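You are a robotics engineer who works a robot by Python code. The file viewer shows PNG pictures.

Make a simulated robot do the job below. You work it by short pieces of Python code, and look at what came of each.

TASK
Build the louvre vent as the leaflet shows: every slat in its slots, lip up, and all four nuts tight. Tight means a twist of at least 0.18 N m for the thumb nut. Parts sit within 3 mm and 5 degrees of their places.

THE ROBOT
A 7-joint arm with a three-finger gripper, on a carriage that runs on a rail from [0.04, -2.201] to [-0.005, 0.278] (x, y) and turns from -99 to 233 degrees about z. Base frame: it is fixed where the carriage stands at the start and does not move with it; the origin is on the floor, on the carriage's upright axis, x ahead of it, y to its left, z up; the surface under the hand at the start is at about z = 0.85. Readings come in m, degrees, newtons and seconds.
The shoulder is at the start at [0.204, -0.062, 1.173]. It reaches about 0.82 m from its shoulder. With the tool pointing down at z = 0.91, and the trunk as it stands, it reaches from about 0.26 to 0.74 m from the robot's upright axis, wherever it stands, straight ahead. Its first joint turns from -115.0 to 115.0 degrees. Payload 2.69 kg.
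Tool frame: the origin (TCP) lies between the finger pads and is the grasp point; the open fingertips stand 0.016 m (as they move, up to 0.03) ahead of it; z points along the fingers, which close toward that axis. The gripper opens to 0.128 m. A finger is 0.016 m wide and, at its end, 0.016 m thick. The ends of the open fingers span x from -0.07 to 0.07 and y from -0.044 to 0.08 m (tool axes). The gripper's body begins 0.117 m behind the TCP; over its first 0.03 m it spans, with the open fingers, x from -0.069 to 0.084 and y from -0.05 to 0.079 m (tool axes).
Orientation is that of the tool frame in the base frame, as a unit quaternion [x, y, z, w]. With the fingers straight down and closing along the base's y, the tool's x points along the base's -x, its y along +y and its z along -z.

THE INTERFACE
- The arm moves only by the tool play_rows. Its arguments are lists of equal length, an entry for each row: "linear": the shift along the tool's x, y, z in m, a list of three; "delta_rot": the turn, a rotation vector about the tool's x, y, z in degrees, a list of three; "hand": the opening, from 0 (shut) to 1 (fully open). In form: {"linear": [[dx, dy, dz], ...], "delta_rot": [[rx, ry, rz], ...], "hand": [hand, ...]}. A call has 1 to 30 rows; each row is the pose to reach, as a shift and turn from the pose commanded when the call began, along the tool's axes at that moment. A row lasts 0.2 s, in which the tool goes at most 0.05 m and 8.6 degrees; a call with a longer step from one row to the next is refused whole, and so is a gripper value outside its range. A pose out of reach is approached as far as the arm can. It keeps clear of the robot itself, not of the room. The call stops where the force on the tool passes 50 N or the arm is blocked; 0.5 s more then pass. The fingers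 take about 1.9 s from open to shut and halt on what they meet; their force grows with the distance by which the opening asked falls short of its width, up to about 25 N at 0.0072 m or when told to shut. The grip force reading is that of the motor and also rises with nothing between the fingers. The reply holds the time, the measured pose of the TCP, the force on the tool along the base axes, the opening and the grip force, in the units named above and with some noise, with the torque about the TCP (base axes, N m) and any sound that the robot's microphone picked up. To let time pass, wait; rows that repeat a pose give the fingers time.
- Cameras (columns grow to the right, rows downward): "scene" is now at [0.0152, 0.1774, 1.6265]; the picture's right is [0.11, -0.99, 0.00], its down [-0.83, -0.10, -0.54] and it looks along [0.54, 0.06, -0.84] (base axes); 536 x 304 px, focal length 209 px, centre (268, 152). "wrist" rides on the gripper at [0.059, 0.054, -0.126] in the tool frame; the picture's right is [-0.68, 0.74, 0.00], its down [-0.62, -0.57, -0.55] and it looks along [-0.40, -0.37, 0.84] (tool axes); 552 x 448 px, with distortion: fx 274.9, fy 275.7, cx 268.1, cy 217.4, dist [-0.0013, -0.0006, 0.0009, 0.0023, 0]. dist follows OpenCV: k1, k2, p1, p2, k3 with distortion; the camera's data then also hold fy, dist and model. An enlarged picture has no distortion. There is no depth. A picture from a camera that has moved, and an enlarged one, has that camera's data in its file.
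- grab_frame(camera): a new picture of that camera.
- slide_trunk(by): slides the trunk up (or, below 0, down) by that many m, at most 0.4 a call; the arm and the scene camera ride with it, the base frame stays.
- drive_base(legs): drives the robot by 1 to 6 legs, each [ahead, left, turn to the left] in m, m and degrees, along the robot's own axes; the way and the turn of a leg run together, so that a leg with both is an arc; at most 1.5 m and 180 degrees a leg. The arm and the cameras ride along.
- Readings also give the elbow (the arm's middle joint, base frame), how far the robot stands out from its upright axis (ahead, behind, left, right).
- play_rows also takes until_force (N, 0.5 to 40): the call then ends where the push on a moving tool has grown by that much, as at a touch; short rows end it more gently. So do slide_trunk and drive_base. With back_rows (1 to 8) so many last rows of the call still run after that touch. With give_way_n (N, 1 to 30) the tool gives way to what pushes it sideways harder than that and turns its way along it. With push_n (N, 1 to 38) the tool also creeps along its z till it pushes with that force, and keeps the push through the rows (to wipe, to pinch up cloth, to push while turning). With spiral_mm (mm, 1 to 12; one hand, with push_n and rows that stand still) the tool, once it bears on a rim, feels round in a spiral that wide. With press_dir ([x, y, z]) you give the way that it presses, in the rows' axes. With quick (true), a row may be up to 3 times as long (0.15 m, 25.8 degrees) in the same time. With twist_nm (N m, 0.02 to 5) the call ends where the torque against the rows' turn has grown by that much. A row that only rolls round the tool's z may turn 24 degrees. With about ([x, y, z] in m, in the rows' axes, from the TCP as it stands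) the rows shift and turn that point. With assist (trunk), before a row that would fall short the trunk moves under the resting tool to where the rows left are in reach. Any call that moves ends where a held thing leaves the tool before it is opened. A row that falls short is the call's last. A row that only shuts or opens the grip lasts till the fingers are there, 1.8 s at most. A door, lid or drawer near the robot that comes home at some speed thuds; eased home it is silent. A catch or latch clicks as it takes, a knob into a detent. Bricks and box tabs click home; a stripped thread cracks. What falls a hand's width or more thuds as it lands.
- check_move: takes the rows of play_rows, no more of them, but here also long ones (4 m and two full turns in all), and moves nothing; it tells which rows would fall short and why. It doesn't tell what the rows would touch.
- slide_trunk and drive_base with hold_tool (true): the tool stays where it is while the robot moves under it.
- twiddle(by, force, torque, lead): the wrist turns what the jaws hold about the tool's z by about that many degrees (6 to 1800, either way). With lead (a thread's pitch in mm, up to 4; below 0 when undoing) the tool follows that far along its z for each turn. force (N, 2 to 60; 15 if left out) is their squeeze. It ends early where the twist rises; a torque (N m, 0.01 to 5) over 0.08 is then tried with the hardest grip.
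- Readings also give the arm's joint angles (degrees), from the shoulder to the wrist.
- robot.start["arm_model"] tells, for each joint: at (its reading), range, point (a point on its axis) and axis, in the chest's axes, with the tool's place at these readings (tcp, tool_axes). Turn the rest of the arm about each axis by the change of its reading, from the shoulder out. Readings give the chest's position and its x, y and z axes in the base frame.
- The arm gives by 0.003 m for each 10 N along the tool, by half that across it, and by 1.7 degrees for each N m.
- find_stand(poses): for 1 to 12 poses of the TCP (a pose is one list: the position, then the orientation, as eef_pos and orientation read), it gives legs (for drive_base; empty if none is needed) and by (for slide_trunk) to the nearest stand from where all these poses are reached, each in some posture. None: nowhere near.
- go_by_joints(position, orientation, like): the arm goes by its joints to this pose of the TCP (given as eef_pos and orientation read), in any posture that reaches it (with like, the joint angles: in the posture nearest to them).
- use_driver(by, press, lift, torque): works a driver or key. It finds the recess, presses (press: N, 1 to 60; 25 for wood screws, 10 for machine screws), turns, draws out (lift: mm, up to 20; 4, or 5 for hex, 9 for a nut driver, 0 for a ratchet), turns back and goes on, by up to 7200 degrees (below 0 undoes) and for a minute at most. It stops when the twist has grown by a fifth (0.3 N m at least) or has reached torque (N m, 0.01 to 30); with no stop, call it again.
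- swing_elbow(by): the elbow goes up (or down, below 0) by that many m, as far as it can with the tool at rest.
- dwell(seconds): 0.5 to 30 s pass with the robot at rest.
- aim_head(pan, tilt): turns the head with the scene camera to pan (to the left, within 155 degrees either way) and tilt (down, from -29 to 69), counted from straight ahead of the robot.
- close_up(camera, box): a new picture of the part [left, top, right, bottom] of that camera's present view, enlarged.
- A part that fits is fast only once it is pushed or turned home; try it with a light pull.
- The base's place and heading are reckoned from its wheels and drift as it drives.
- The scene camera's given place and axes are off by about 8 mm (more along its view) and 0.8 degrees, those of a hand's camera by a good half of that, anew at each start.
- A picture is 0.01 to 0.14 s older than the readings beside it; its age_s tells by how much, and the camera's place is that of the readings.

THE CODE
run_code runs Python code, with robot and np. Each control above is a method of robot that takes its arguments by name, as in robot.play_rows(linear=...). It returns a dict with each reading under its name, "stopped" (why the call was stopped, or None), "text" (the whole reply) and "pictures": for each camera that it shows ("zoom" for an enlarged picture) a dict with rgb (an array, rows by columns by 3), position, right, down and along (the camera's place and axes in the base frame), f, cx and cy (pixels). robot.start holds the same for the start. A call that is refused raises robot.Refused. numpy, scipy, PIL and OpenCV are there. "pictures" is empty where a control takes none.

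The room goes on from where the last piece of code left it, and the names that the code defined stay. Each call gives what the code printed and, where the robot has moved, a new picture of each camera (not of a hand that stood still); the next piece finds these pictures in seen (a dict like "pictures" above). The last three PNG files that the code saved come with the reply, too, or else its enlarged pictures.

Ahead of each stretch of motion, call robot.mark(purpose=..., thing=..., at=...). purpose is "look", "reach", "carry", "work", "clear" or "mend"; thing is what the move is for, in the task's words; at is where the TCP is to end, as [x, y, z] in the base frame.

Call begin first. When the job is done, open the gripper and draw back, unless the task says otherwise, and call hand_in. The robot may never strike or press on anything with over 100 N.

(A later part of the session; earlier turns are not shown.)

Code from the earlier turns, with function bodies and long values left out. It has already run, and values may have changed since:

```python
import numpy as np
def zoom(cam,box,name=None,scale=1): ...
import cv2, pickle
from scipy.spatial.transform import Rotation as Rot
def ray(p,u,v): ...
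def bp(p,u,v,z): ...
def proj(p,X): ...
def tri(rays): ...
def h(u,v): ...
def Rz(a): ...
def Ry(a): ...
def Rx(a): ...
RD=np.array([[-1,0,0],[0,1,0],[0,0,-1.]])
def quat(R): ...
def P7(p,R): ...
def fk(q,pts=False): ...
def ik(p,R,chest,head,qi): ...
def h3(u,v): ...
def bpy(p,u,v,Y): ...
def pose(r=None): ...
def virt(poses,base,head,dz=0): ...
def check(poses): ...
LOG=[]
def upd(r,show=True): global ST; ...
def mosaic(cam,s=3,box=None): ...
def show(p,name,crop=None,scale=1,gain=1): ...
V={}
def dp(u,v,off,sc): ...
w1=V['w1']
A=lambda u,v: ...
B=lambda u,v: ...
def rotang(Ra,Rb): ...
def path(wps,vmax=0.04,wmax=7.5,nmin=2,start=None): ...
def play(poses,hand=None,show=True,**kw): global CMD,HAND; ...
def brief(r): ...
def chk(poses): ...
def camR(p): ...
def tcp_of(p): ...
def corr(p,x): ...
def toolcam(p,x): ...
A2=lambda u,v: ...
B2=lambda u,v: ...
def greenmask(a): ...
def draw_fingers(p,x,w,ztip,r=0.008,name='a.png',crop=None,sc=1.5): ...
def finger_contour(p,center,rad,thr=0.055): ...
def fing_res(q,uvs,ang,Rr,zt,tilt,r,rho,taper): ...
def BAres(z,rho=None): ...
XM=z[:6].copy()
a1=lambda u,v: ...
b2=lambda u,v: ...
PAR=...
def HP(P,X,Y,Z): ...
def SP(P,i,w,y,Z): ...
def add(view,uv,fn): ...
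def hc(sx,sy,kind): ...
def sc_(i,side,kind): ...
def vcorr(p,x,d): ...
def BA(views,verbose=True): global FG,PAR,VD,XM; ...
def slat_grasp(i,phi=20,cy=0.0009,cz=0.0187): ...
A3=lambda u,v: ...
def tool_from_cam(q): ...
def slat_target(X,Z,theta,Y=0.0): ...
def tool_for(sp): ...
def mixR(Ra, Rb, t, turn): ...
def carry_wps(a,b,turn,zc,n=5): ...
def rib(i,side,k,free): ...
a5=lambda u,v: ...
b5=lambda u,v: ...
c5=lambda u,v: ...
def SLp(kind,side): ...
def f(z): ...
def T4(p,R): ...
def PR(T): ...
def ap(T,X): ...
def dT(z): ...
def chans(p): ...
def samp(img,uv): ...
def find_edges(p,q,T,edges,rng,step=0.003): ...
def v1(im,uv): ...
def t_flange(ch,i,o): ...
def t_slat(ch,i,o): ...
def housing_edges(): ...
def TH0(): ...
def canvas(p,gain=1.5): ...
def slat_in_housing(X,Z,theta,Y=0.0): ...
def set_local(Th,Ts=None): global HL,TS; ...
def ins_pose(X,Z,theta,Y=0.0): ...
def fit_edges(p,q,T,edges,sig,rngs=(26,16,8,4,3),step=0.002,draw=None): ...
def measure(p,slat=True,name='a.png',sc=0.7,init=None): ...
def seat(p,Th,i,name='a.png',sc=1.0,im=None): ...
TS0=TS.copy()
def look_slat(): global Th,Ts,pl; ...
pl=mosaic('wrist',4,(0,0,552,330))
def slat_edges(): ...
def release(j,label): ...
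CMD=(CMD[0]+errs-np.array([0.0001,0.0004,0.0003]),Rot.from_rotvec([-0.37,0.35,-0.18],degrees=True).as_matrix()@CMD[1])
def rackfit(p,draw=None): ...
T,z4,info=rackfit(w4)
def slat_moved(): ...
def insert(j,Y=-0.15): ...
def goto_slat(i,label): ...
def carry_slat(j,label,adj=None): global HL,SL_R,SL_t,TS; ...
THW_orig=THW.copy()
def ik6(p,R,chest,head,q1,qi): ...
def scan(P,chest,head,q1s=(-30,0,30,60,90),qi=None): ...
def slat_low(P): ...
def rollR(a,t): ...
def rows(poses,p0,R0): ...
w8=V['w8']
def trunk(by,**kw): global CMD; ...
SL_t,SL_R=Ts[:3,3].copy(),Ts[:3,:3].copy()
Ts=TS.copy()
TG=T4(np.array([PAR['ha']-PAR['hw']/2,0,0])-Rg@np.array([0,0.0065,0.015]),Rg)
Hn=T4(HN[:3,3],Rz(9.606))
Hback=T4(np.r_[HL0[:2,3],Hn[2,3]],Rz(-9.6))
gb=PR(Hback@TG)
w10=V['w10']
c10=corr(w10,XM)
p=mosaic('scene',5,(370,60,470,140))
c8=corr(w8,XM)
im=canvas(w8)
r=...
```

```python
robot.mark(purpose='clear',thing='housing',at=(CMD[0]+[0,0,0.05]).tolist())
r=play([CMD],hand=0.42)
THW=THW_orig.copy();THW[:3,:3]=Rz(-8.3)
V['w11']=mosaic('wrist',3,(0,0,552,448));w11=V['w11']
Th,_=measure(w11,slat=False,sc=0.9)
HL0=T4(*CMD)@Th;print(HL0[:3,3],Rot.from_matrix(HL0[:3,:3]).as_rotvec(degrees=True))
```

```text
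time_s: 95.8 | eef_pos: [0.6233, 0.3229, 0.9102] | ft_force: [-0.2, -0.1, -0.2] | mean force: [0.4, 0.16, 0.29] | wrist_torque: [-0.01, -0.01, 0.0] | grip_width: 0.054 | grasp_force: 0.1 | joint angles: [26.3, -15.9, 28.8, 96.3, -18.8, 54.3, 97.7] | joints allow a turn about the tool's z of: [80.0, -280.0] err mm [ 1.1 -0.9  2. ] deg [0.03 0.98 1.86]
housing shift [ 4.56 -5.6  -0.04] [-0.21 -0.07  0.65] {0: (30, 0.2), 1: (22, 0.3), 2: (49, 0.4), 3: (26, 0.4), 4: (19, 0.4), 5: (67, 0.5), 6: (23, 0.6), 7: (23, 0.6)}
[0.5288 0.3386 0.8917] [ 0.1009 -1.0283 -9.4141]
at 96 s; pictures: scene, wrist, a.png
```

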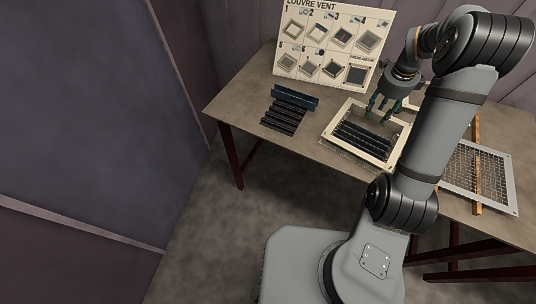

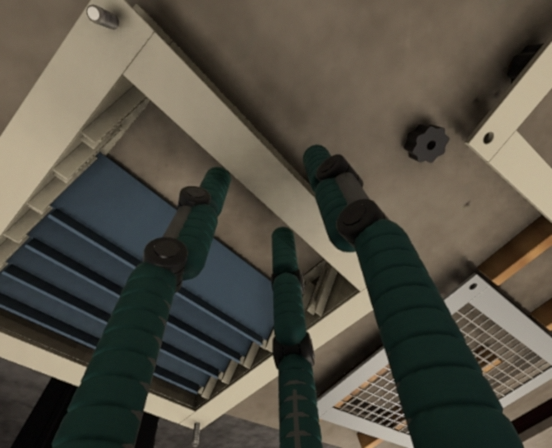

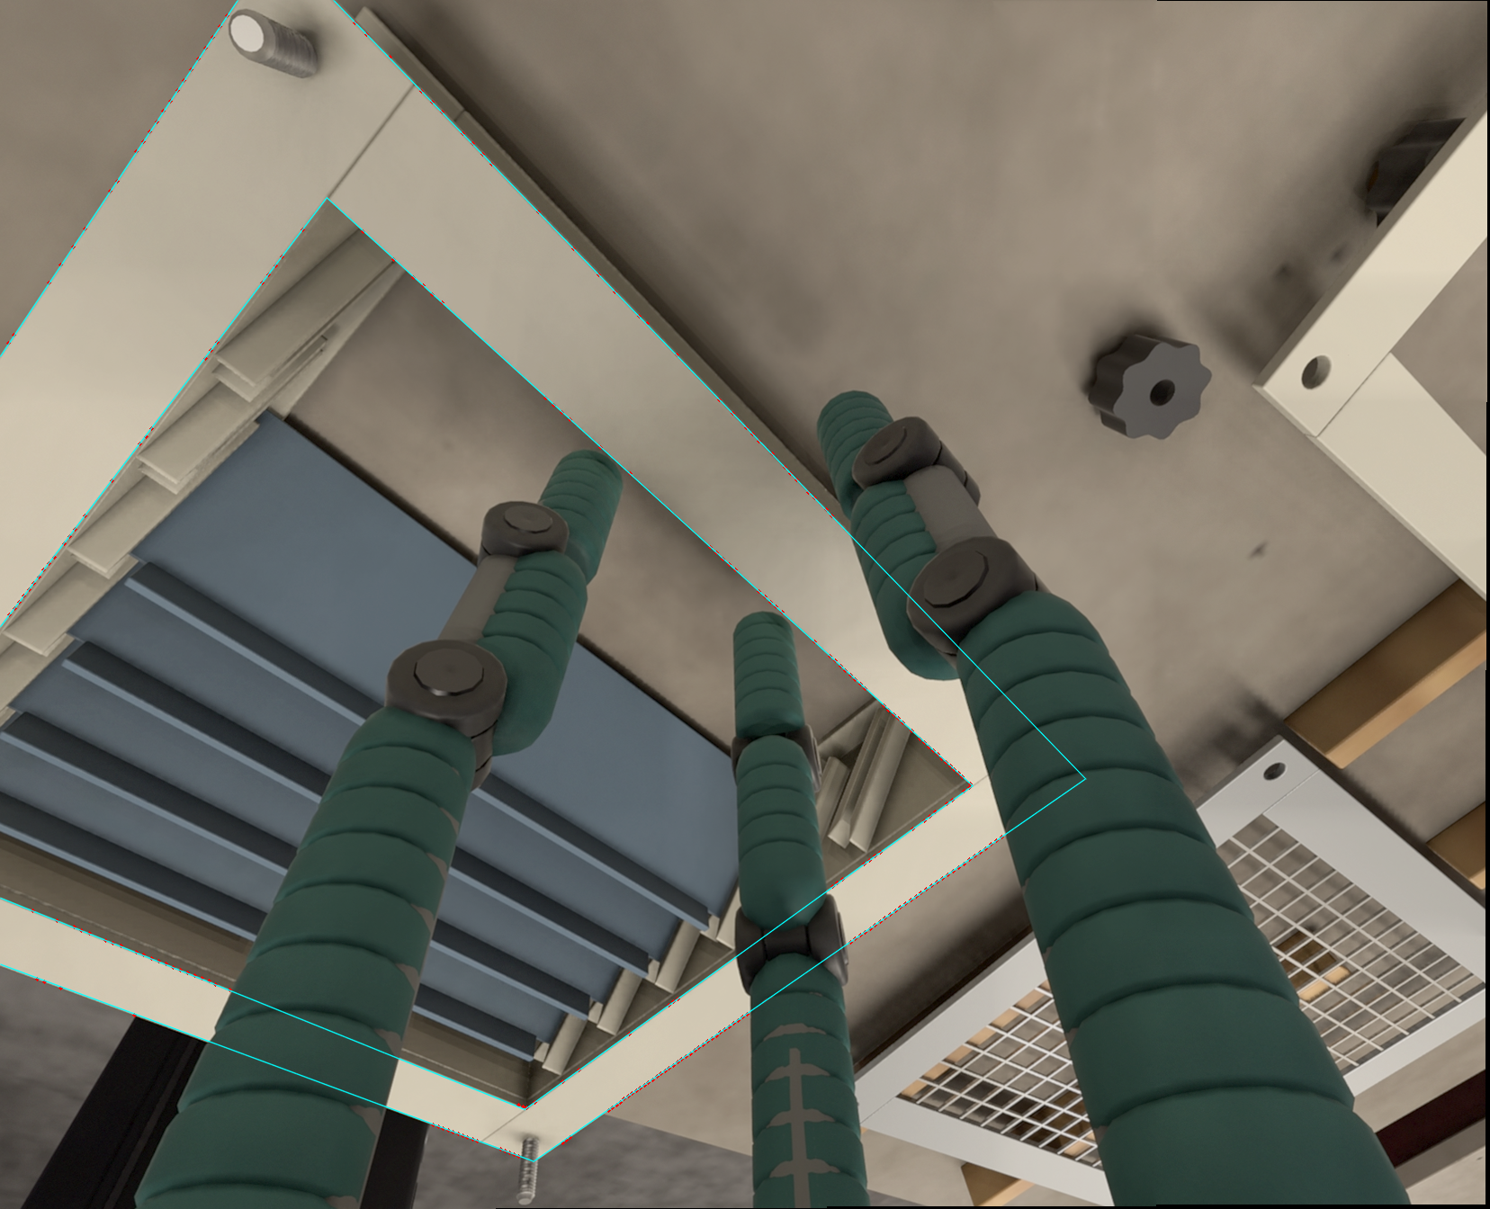

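```python
CMD=(pose()[0]-np.array([0,0.0004,0.0003]),tcp_of(w11)[1])
Hm=T4(*CMD)@Th;print(Hm[:3,3],Rot.from_matrix(Hm[:3,:3]).as_rotvec(degrees=True))
yawH=Rot.from_matrix(Hm[:3,:3]).as_rotvec(degrees=True)[2]
HL0=T4(np.r_[Hm[:2,3],0.8944],Rz(yawH));THW=T4(*tcp_of(w11))@Th
turn=-(180+PAR['ryaw']-yawH);print(turn)
def goto_slat(i,label,upd_=0.03,h0=None):
    g=slat_grasp(i,cy=0.0021,cz=0.0177)
    up=(CMD[0]-CMD[1][:,2]*upd_,CMD[1])
    pre=(g[0]-g[1][:,2]*0.045,g[1])
    wps=[up]+carry_wps(up,pre,-turn,0.975)+[pre]
    c=chk(wps+[g,(g[0]+[0,0,0.06],g[1])]);print(c)
    if c!='every row is in reach': return False
    robot.mark(purpose='reach',thing=label,at=g[0].tolist())
    pp=path(wps+[g],vmax=0.024,wmax=8.3);print(len(pp),min(P[0][2] for P in pp[4:-4]))
    r=play(pp,hand=[h0 or 0.2]*4+[0.2]*(len(pp)-4))
    p=mosaic('wrist',3,(100,10,400,300));im=canvas(p,1.8)
    T,z,info=fit_edges(p,toolcam(p,XM),T4((0.0009,0.0018,0.019),Rx(-20)),slat_edges(),[.003,.002,.002,.01,.005,.005],step=0.0015,rngs=(16,8,4,3),draw=im)
    print('slat in tool',(T[:3,3]*1000).round(1),np.degrees(z[3:]).round(2),info);show(im,'a.png',None,0.9)
    return True
# is the rack still where it was? compare with the model in the scene picture
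ps=zoom('scene',[255,75,335,135]);show(ps,'b.png',None,2,1.5)
for i in (4,5): print(proj(ps,[SP(PAR,i,0,s_*PAR['sl']/2,PAR['stop']) for s_ in (1,-1)])*2)
```

```text
[0.5292 0.3343 0.8949] [-0.2191 -0.0506 -7.6515]
-188.6530015552805
[[275.587  161.9123]
 [724.7912 319.9155]]
[[312.1879 113.4871]
 [754.8081 265.5716]]
at 96 s; pictures: b.png
```

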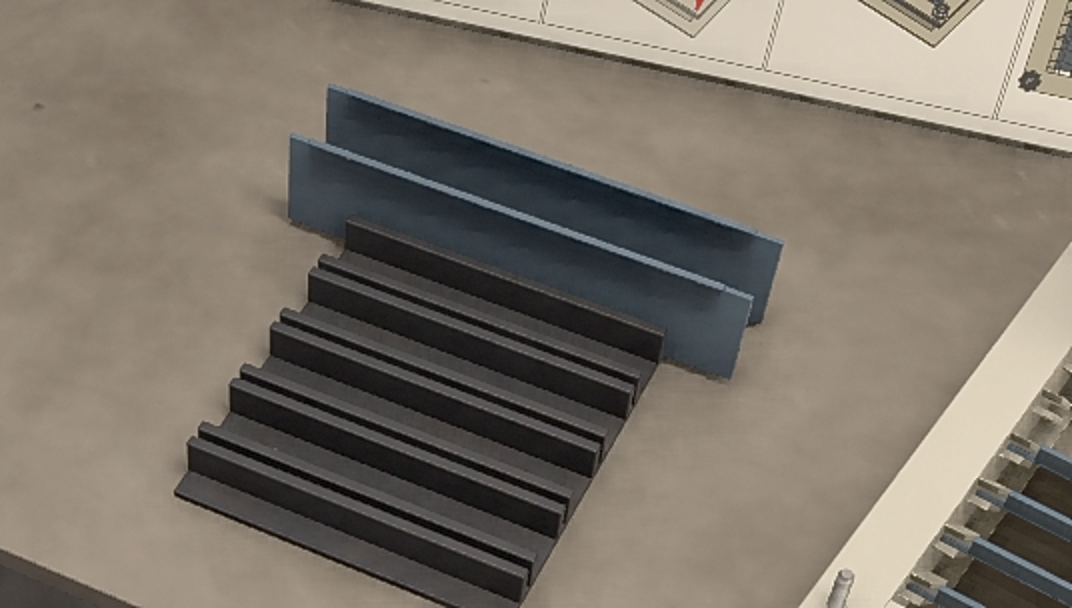

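```python
def goto_slat(i,label,upd_=0.03,h0=None):
    g=slat_grasp(i,cy=0.0021,cz=0.0177)
    up=(CMD[0]-CMD[1][:,2]*upd_,CMD[1])
    pre=(g[0]-g[1][:,2]*0.05,g[1]);pre2=(g[0]-g[1][:,2]*0.028,g[1])
    wps=[up]+carry_wps(up,pre,-turn,0.975)+[pre]
    c=chk(wps+[g,(g[0]+[0,0,0.06],g[1])]);print(c)
    if c!='every row is in reach': return False
    robot.mark(purpose='reach',thing=label,at=g[0].tolist())
    pp=path(wps+[pre2],vmax=0.024,wmax=8.3);print(len(pp),min(P[0][2] for P in pp[4:-4]))
    r=play(pp,hand=[h0 or 0.2]*4+[0.2]*(len(pp)-4))
    return rack_look(0.028)
def rack_look(d):
    p=mosaic('wrist',4,(110,10,380,300));im=canvas(p,1.8)
    T,z,info=fit_edges(p,toolcam(p,XM),T4((0.002,0.0016,0.0195+d),Rx(-20)),slat_edges(),[.003,.002,.002,.005,.003,.005],step=0.001,rngs=(26,16,8,4,3),draw=im)
    print('slat in tool',(T[:3,3]*1000).round(1),np.degrees(z[3:]).round(2),info);show(im,'a.png',None,0.9)
    return T
Tr=goto_slat(4,'fifth slat',0.035,0.42)
```

```text
every row is in reach
28 0.9671310573486058
time_s: 101.9 | eef_pos: [0.5479, 0.6427, 0.9402] | ft_force: [-0.4, -0.2, 0.3] | wrist_torque: [0.0, 0.0, -0.05] | grip_width: 0.026 | grasp_force: 0.1 | joint angles: [6.5, -38.5, 34.2, 82.2, -38.2, 61.9, -40.6] | joints allow a turn about the tool's z of: [210.0, -130.0] err mm [ 7.5  3.8 -1.4] deg [ 0.14 -1.01 -1.72]
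slat in tool [ 1.4  7.6 39.2] [-0.95  0.1   0.07] {1: (27, 0.0), 2: (7, 0.2), 3: (5, 0.2)}
at 102 s; pictures: scene, wrist, a.png
```

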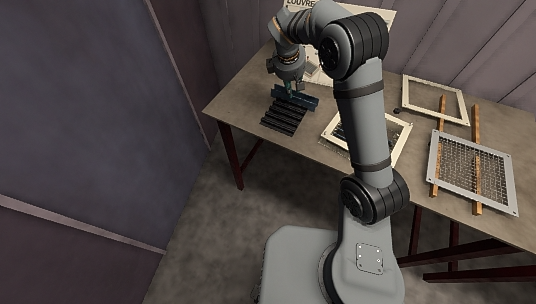

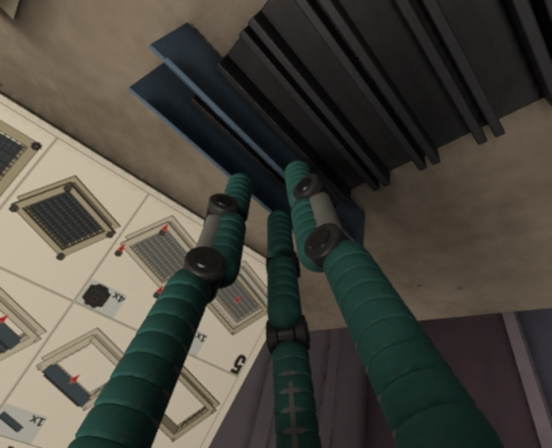

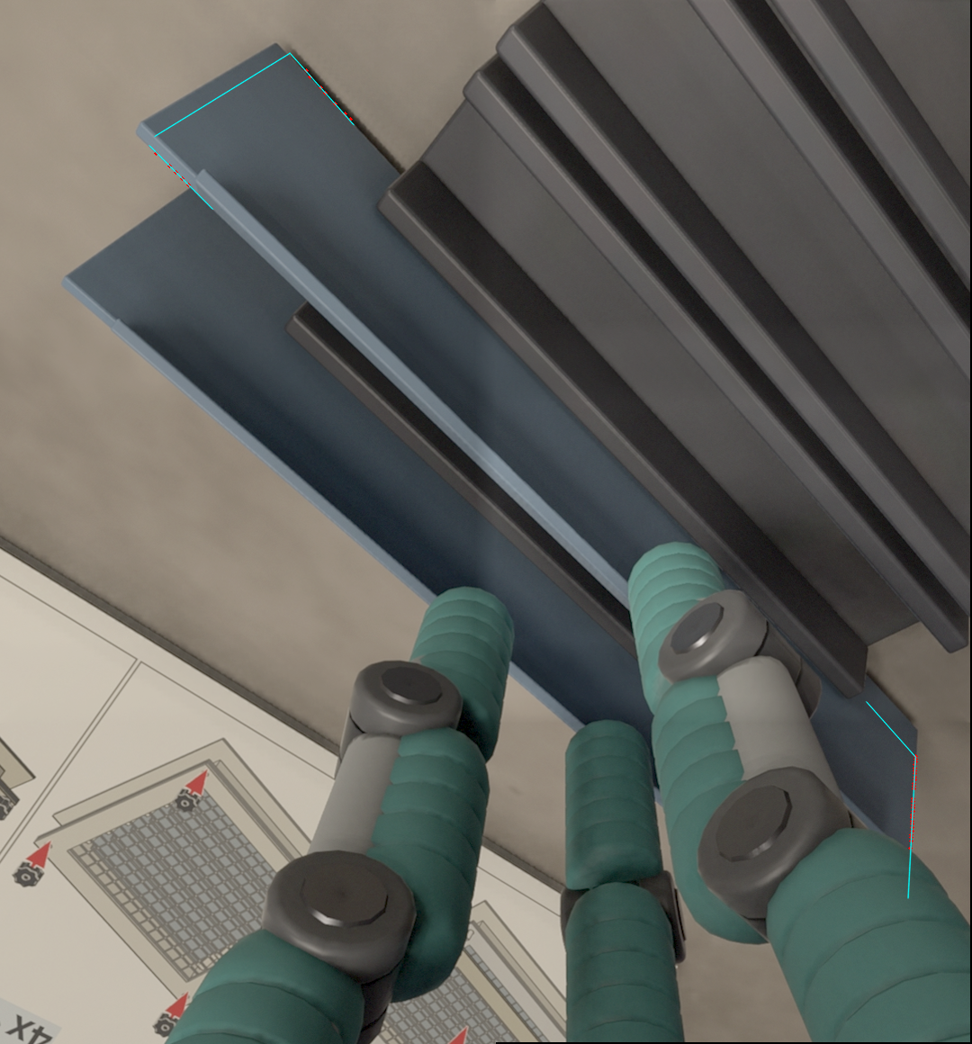

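```python
g=slat_grasp(4,cy=0.0021,cz=0.0177);pre2=(g[0]-g[1][:,2]*0.028,g[1])
wrong=T4(np.array(LOG[-2]['eef_pos'])-np.array([0,0.0004,0.0003]),tcp_of(w11)[1])
Ttrue=T4(*gb)@np.linalg.inv(wrong)@T4(*pre2);CMD=PR(Ttrue)
print((pose()[0]-CMD[0])*1000,Rot.from_matrix(pose()[1]@CMD[1].T).as_rotvec(degrees=True))
def rack_look(i):
    p=mosaic('wrist',4,(110,10,380,300));im=canvas(p,1.8)
    T0_=np.linalg.inv(T4(*CMD))@T4(SP(PAR,i,0,0,PAR['stop']),Rz(PAR['ryaw'])@Rz(90)@RD)@dT(np.array([0.002,0,0.001,0,0,0]))
    T,z,info=fit_edges(p,toolcam(p,XM),T0_,slat_edges(),[.003,.002,.002,.005,.003,.005],step=0.001,rngs=(26,16,8,4,3),draw=im)
    print('slat vs model',(z[:3]*1000).round(1),np.degrees(z[3:]).round(2),info);show(im,'a.png',None,0.9)
    return T
Tr=rack_look(4)
```

```text
[-0.5796  0.2468  0.208 ] [-0.1194 -0.0134  0.0463]
slat vs model [-0.5 -2.2  1.3] [-0.57  0.02  0.11] {0: (26, 0.0), 1: (25, -0.1), 2: (7, 1.9), 3: (7, 0.3), 4: (11, 0.1)}
at 102 s; pictures: a.png
```

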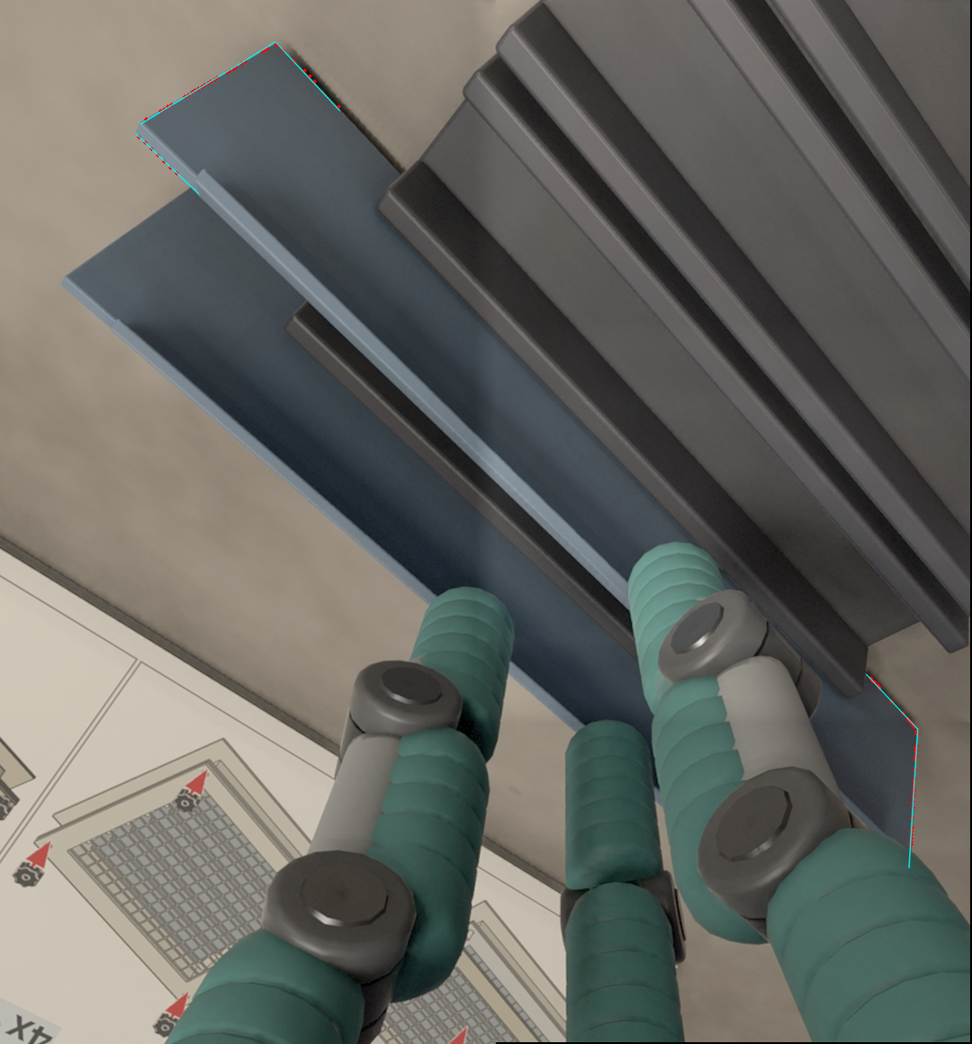

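```python
g=slat_grasp(4,cy=0.0022,cz=0.0172)
r=play(path([(g[0]-g[1][:,2]*0.019,g[1]),g],vmax=0.008,wmax=2))
Tr=rack_look(4);print(Tr[:3,3]*1000)
```

```text
time_s: 103.5 | eef_pos: [0.5489, 0.6388, 0.9152] | ft_force: [0.2, -0.8, -0.3] | wrist_torque: [-0.01, -0.02, 0.0] | grip_width: 0.026 | grasp_force: 0.0 | joint angles: [8.1, -39.4, 36.4, 84.5, -36.3, 56.7, -40.0] | joints allow a turn about the tool's z of: [210.0, -130.0] err mm [-1.3 -0.2  0.3] deg [ 0.03 -0.03 -0.26]
slat vs model [-0.1 -2.7  0.5] [-0.96  0.14 -0.19] {0: (22, -0.1), 1: (6, -0.1), 2: (8, 0.6), 3: (6, 0.4), 4: (10, 0.3)}
[ 1.8785  0.1617 19.5428]
at 103 s; pictures: scene, wrist, a.png
```

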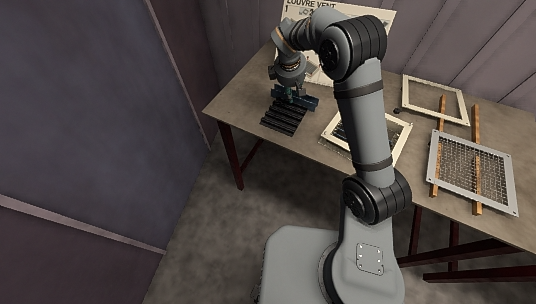

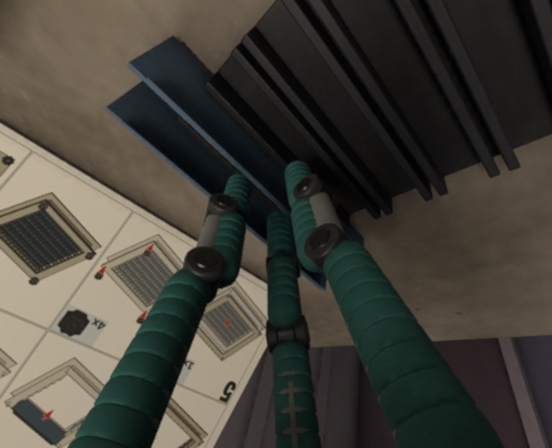

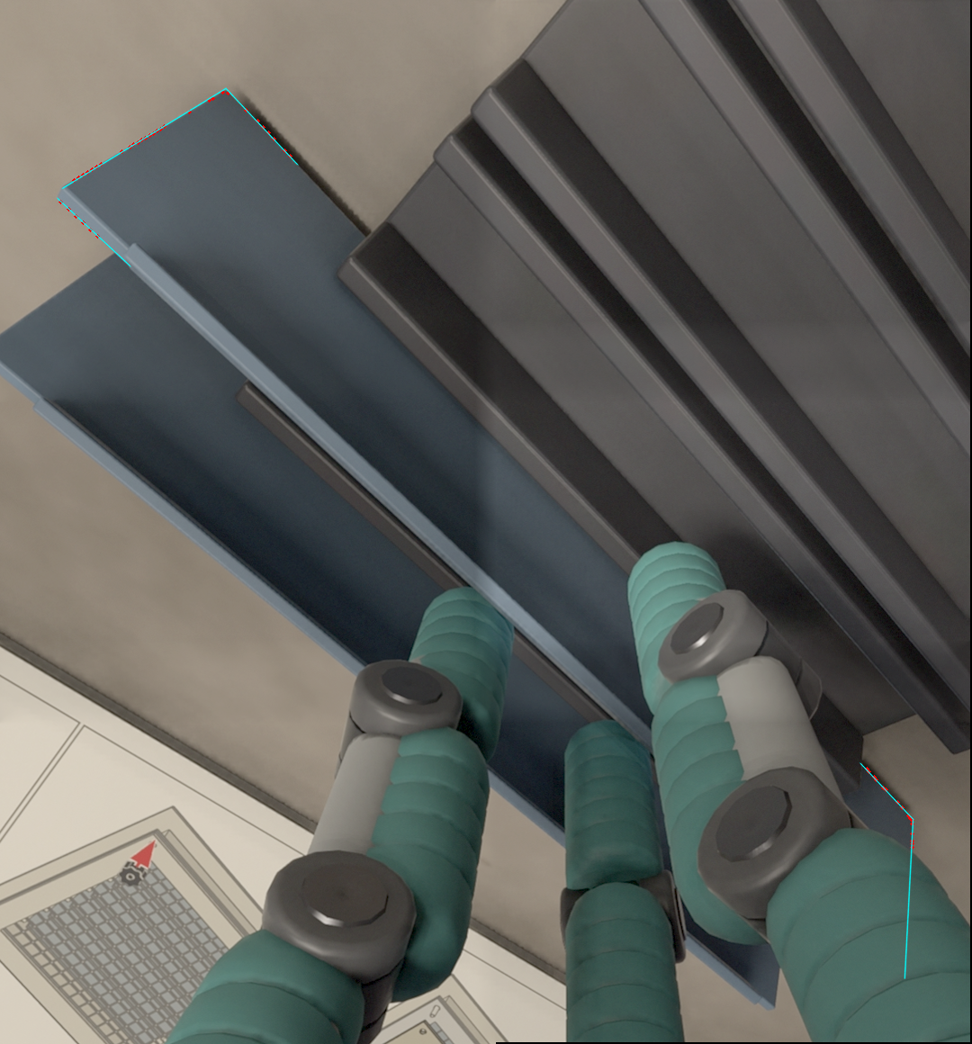

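```python
print('leaflet foot',bp(corr(w1,XM),284*4,264*4,0.852),bp(corr(w1,XM),441*4,197*4,0.852))
def carry_slat(j,label,adj=None):
    global HL,TS,SL_t,SL_R
    r=play([CMD] if adj is None else [(CMD[0]+CMD[1]@np.array(adj)/1000,CMD[1])]*3,hand=0.0)
    if not 0.010<r['grip_width']<0.015: print('odd grip');return
    p=mosaic('wrist',4,(100,20,372,310));T,z,info=rackfit(p);T=TS0@dT(z-z4);print('in hand',(T[:3,3]*1000).round(2),np.degrees(z[3:]-z4[3:]).round(2),info)
    X=j*PAR['pitch']*1000;TS=T;HL=HL0.copy();SL_t,SL_R=T[:3,3].copy(),T[:3,:3].copy()
    hv=ins_pose(X-112,38,39);e=ins_pose(X-97,18,39)
    l1=(CMD[0]+[0,0,0.025],CMD[1]);lift=(CMD[0]+[0,0,0.075],CMD[1])
    mids=[]
    for w in carry_wps(lift,hv,turn,0.99,8):
        mids.append((w[0]+[0,0,max(0,0.94-slat_low(w))],w[1]))
    wps=[l1,lift]+mids+[hv,e]
    c=chk(wps+[ins_pose(X-69.6,-16.8,39)]);print(c)
    if c!='every row is in reach': return
    pp=path(wps,vmax=0.032,wmax=8.3);print(len(pp),np.round([slat_low(P) for P in pp],3),'max x',max(ap(T4(*P)@TS,[SLp('bn',1),SLp('bn',-1)])[:,0].max() for P in pp))
    robot.mark(purpose='carry',thing=label,at=ins_pose(X-69.6,-16.8,39)[0].tolist())
    r=play(pp)
    return look_slat()
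carry_slat(4,'fifth slat');
```

```text
leaflet foot [0.7635 0.3919 0.852 ] [0.712  0.7016 0.852 ]
time_s: 104.2 | eef_pos: [0.5486, 0.6387, 0.9151] | ft_force: [-1.3, -0.4, -0.9] | mean force: [-0.22, -0.51, 0.37] | wrist_torque: [0.01, 0.04, 0.01] | grip_width: 0.0128 | grasp_force: 24.9 | joint angles: [8.2, -39.5, 36.3, 84.6, -36.1, 56.5, -40.4] | joints allow a turn about the tool's z of: [210.0, -130.0] err mm [-1.6 -0.3  0.2] deg [ 0.12 -0.04  0.17]
in hand [ 2.03  1.35 18.71] [ 1.15 -0.07  0.07] {0: (24, -0.0), 1: (22, -0.2), 2: (8, 0.7), 3: (4, 0.3), 4: (11, 0.2)}
every row is in reach
28 [0.862 0.885 0.921 0.933 0.938 0.94  0.94  0.94  0.94  0.94  0.94  0.94  0.94  0.94  0.94  0.94  0.94  0.94  0.94  0.94  0.94  0.94  0.94  0.939
 0.938 0.933 0.919 0.912] max x 0.6318443834549172
time_s: 110.3 | eef_pos: [0.5037, 0.3357, 0.9645] | ft_force: [-1.1, -0.7, -0.3] | wrist_torque: [0.02, 0.03, 0.01] | grip_width: 0.0128 | grasp_force: 25.4 | joint angles: [18.5, -17.2, -6.1, 135.9, -28.4, 37.3, 122.8] | joints allow a turn about the tool's z of: [90.0, -310.0] err mm [0.2 0.1 2.3] deg [-0.25  0.03  0.34]
housing shift [-0.87  1.23  0.33] [ 0.2   0.02 -0.03] {0: (41, 0.1), 1: (49, 0.6), 2: (36, 0.7), 3: (34, 0.3), 4: (75, 0.2), 5: (39, 0.6), 6: (38, 0.7), 7: (30, 0.2)}
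slat shift [-0.42  0.34 -0.42] [0.08 0.41 0.16] {0: (23, 0.0), 1: (14, 0.0), 2: (2, 0.5), 3: (6, 0.0), 4: (6, -0.1)}
bottom corners in housing [[10.6, 98.2, 19.4], [12.0, -98.4, 18.6]] lean 39.0
at 110 s; pictures: scene, wrist, a.png
```

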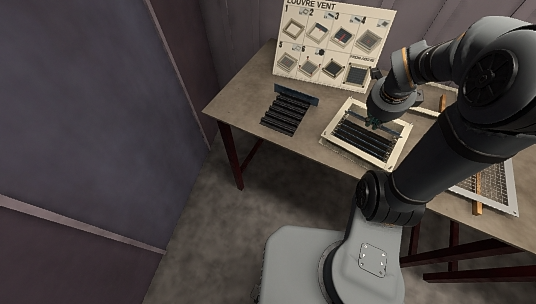

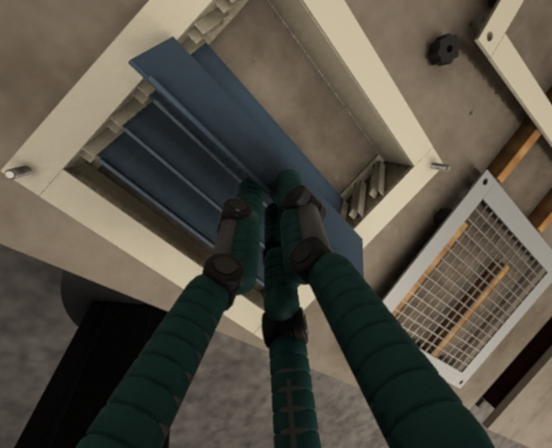

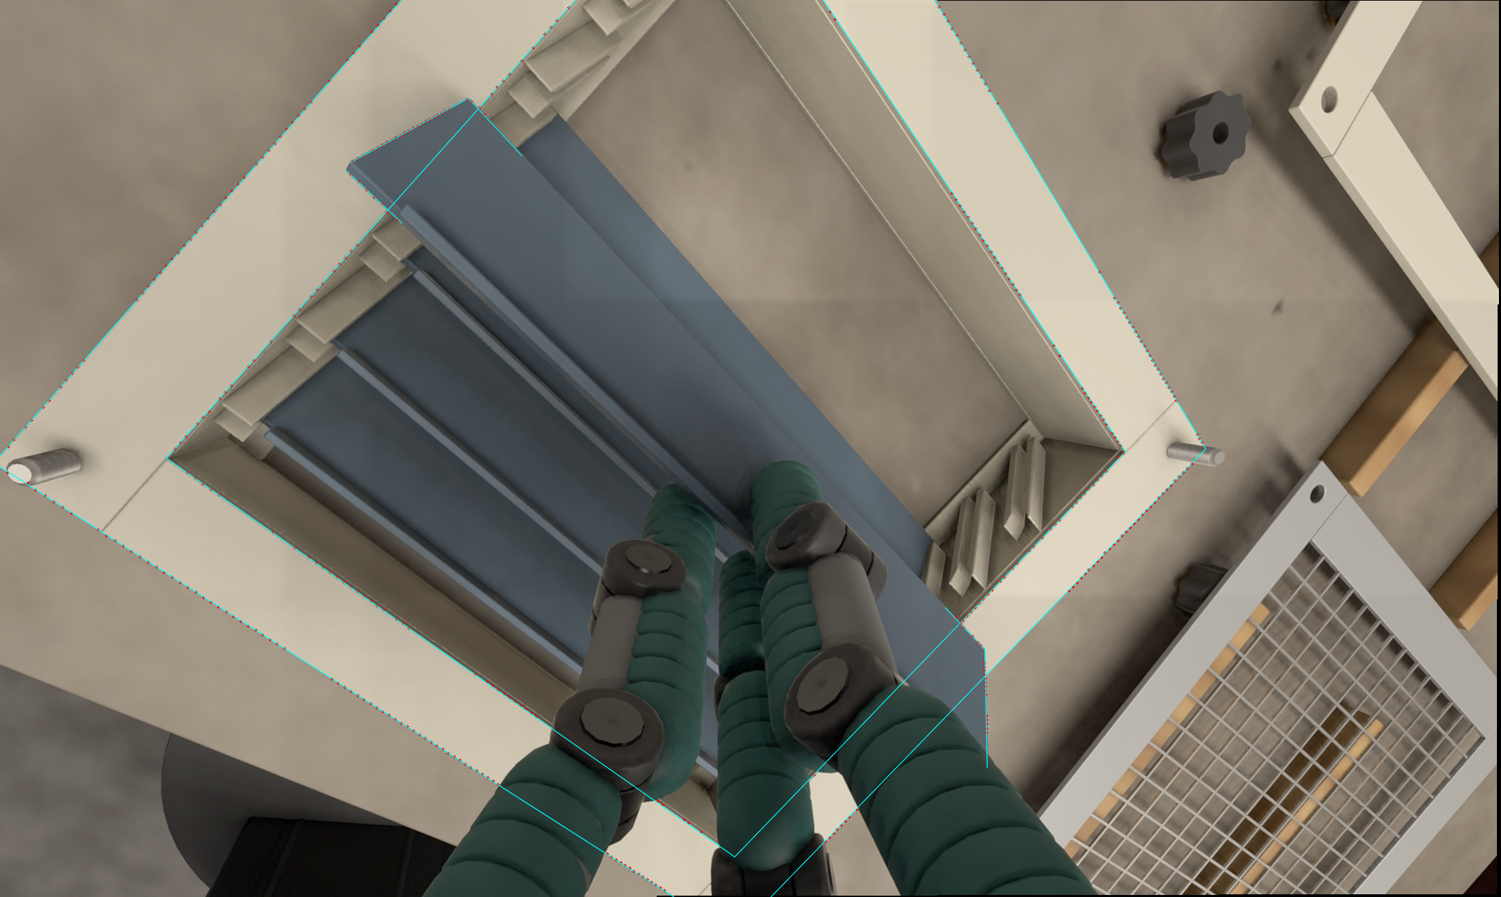

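```python
V['w12']=pl
def to_entry(j):
    global SL_t,SL_R
    set_local(Th,Ts);SL_t,SL_R=Ts[:3,3].copy(),Ts[:3,:3].copy();X=j*26.8
    r=play(path([ins_pose(X-85.5,3.2,39)],vmax=0.007,wmax=2))
    look_slat()
to_entry(4)
```

```text
time_s: 111.7 | eef_pos: [0.5136, 0.3346, 0.9465] | ft_force: [-0.2, 0.0, 0.2] | wrist_torque: [0.02, 0.02, 0.0] | grip_width: 0.0128 | grasp_force: 24.6 | joint angles: [17.9, -15.3, -2.6, 137.1, -29.3, 31.4, 126.5] | joints allow a turn about the tool's z of: [90.0, -310.0] err mm [-0.2 -0.2  0.1] deg [ 0.32 -0.43  0.24]
housing shift [-1.45  1.34 -0.49] [ 0.12  0.03 -0.05] {0: (35, -0.0), 1: (35, 0.8), 2: (27, 0.5), 3: (29, 0.6), 4: (46, 0.1), 5: (38, 0.8), 6: (42, 1.2), 7: (24, 0.1)}
slat shift [ 0.07 -0.18  0.44] [-0.24  0.06 -0.07] {0: (17, -0.0), 1: (17, -0.2), 2: (8, 0.1), 3: (7, -0.1), 4: (10, 0.1)}
bottom corners in housing [[21.3, 98.2, 3.8], [21.2, -98.4, 1.8]] lean 39.6
at 112 s; pictures: scene, wrist, a.png
```

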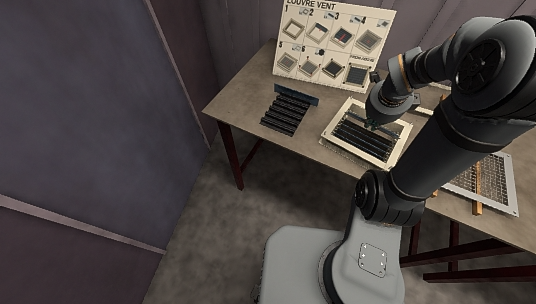

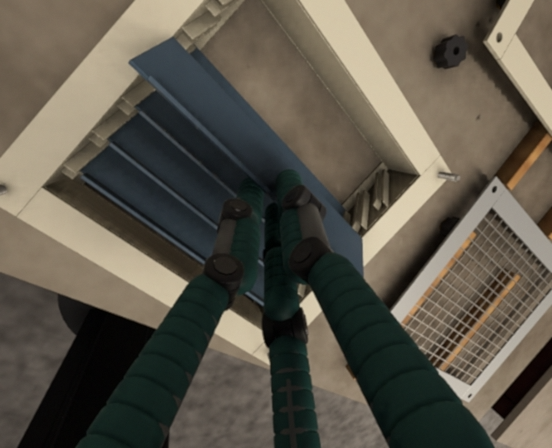

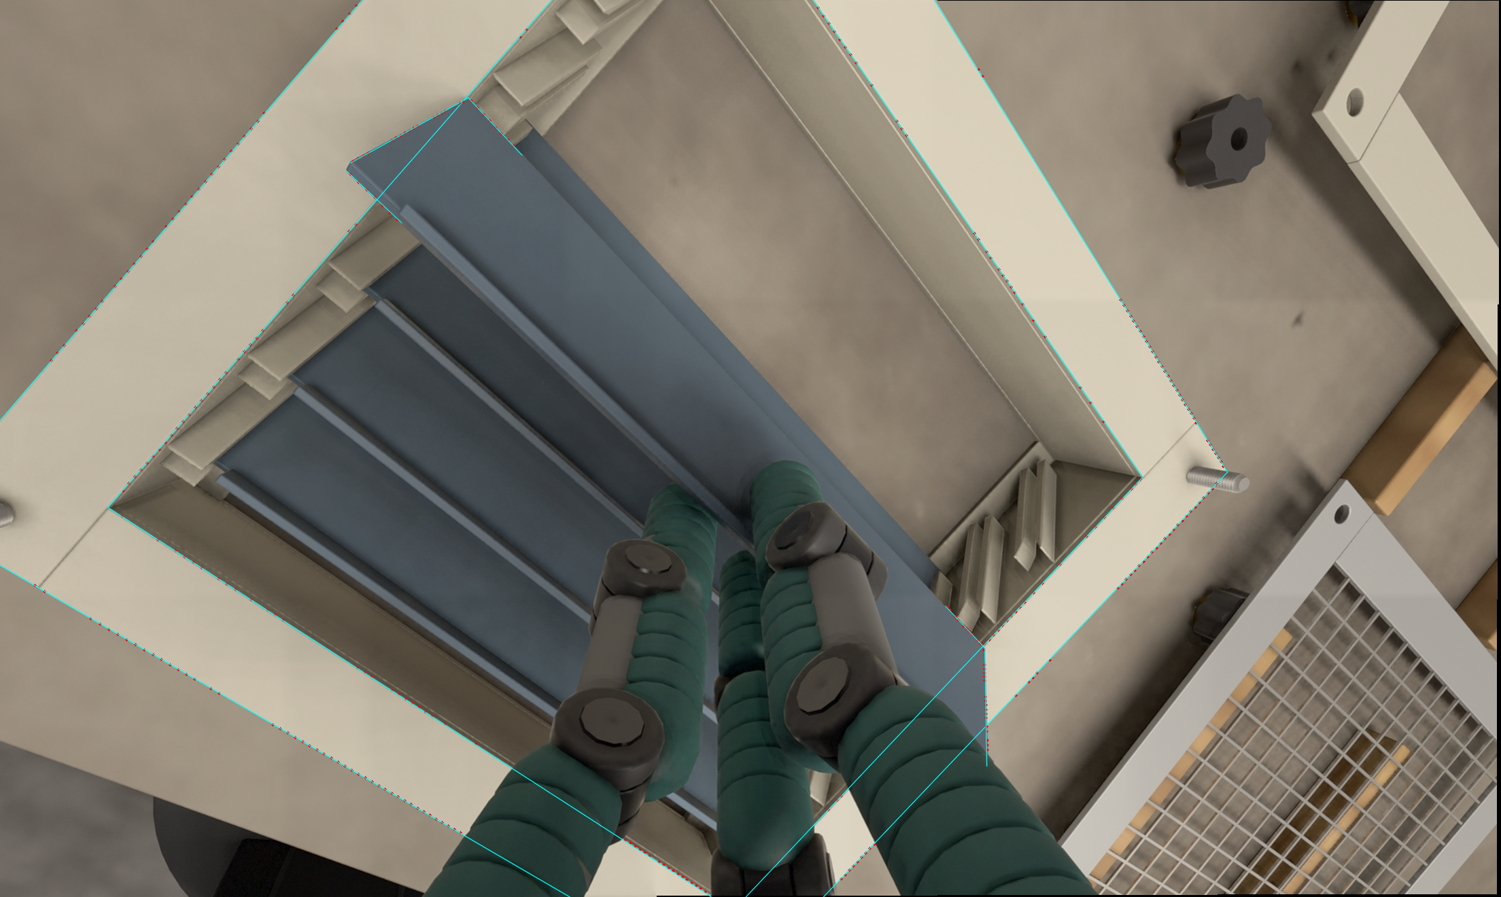

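```python
r=insert(4,-0.1)
```

```text
time_s: 113.2 | eef_pos: [0.519, 0.3341, 0.9402] | ft_force: [-0.3, -0.8, -0.9] | wrist_torque: [-0.02, 0.0, -0.02] | grip_width: 0.0128 | grasp_force: 24.8 | joint angles: [17.3, -14.4, 0.0, 135.7, -30.6, 31.3, 127.3] | joints allow a turn about the tool's z of: [90.0, -310.0] err mm [-1.  -0.3  0.1] deg [-0.22 -0.24  0.26]
roll in hand 0.06 {0: (27, -0.1), 1: (7, 0.4)}
time_s: 114.6 | eef_pos: [0.5295, 0.3338, 0.9275] | ft_force: [0.8, 0.1, -0.4] | wrist_torque: [0.06, -0.02, 0.0] | grip_width: 0.0128 | grasp_force: 24.7 | joint angles: [17.2, -12.9, 3.6, 135.5, -31.5, 27.2, 129.6] | joints allow a turn about the tool's z of: [90.0, -310.0] err mm [-1.   0.9  0.4] deg [-0.05 -0.27  0.2 ]
at 115 s; pictures: scene, wrist, a.png
```

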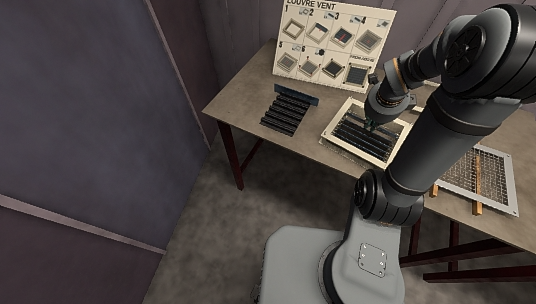

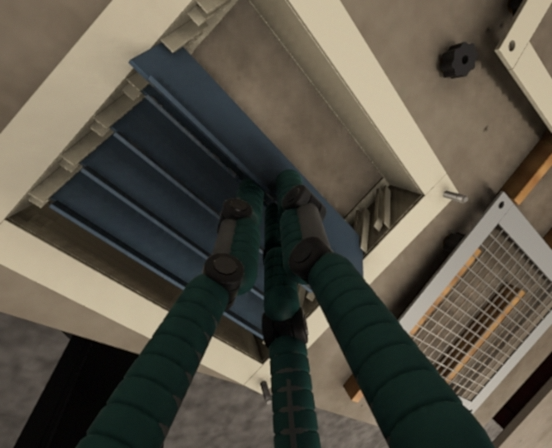

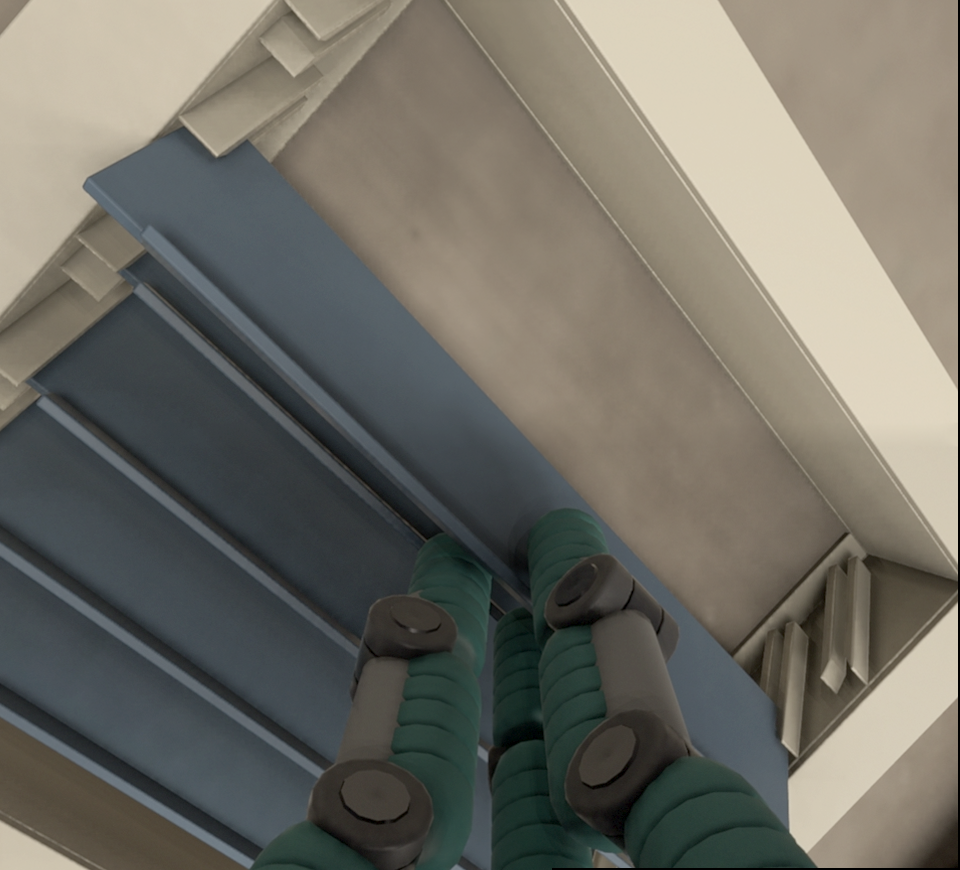

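```python
Th2=release(4,'fifth slat')
HN=T4(*CMD)@Th2;print(HN[:3,3],Rot.from_matrix(HN[:3,:3]).as_rotvec(degrees=True))
HL0=T4(HN[:3,3],Rz(-7.75))
ps=zoom('scene',[255,75,335,135]);show(ps,'b.png',None,2,1.5)
```

```text
time_s: 115.4 | eef_pos: [0.5295, 0.3337, 0.9274] | ft_force: [-0.4, 0.0, -0.2] | mean force: [0.51, -0.23, -0.1] | wrist_torque: [-0.02, 0.02, -0.01] | grip_width: 0.0249 | grasp_force: 0.1 | joint angles: [17.2, -12.9, 3.6, 135.5, -31.5, 27.2, 129.6] | joints allow a turn about the tool's z of: [90.0, -310.0] err mm [-1.   0.8  0.3] deg [-0.05 -0.27  0.2 ]
housing shift [-0.38  0.86 -0.86] [ 0.19 -0.09 -0.  ] {0: (73, 0.3), 1: (26, 0.5), 2: (72, 0.6), 3: (30, 0.6), 4: (8, 0.6), 5: (43, 0.6), 6: (23, 0.9), 7: (16, 0.5)}
slat 4 depth vs home mm -0.15 roll 0.01 {0: (87, -0.0)}
[0.5287 0.3342 0.8946] [ 0.0118  0.3669 -7.723 ]
at 115 s; pictures: scene, wrist, a.png, b.png
```

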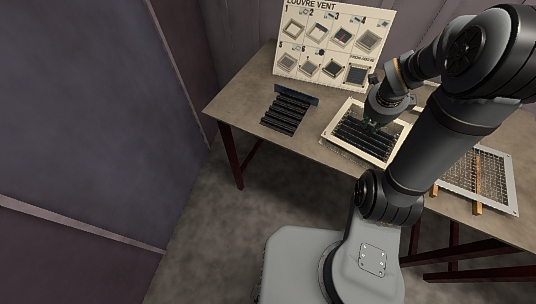

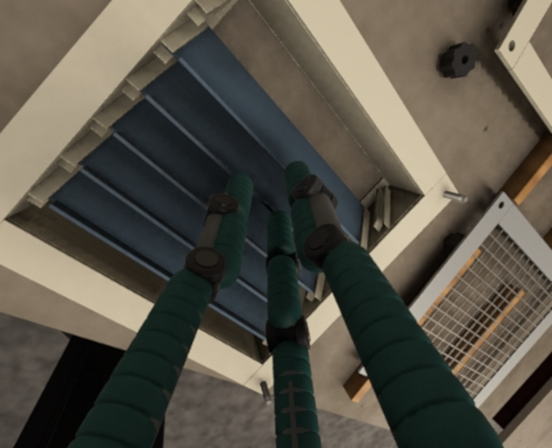

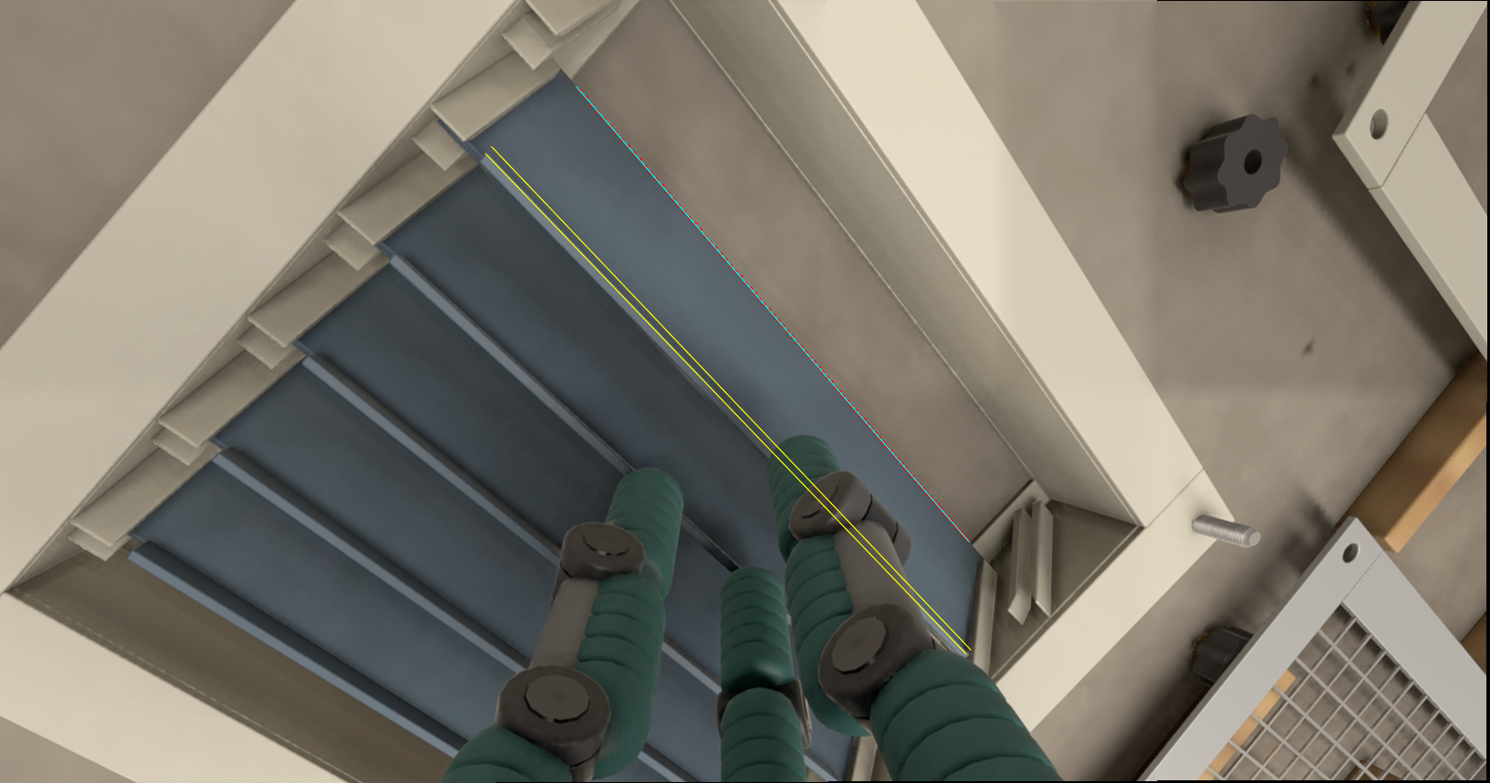

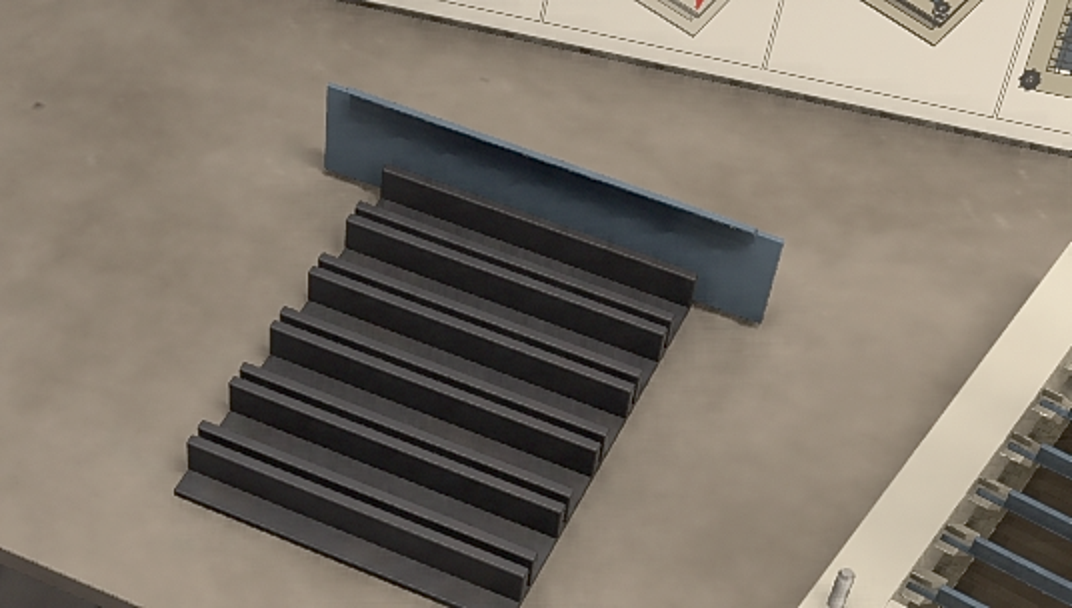

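```python
i=5;g=slat_grasp(i,cy=0.0028,cz=0.0172)
up=(CMD[0]-CMD[1][:,2]*0.03,CMD[1]);pre=(g[0]-g[1][:,2]*0.05,g[1])
wps=[up]+carry_wps(up,pre,-turn,0.975)+[pre,g]
c=chk(wps+[(g[0]+[0,0,0.075],g[1])]);print(c)
if c=='every row is in reach':
    robot.mark(purpose='reach',thing='sixth slat',at=g[0].tolist())
    pp=path(wps,vmax=0.024,wmax=8.3);print(len(pp))
    r=play(pp,hand=0.2);Tr=rack_look(5);print(Tr[:3,3]*1000)
```

```text
every row is in reach
29
time_s: 121.7 | eef_pos: [0.5833, 0.64, 0.9135] | ft_force: [-0.4, -0.2, 0.5] | wrist_torque: [-0.01, -0.03, 0.02] | grip_width: 0.0249 | grasp_force: 0.1 | joint angles: [5.1, -32.0, 40.0, 77.5, -35.1, 58.9, -47.3] | joints allow a turn about the tool's z of: [220.0, -120.0] err mm [-1.2  0.3 -1.6] deg [-0.18  0.13  0.04]
slat vs model [-0.4 -2.8 -0.9] [-0.77 -0.06  0.21] {0: (26, -0.1), 1: (7, -0.1), 2: (7, 0.7), 3: (6, 0.4), 4: (15, 0.2)}
[ 1.6106  0.21   18.2366]
at 122 s; pictures: scene, wrist, a.png
```

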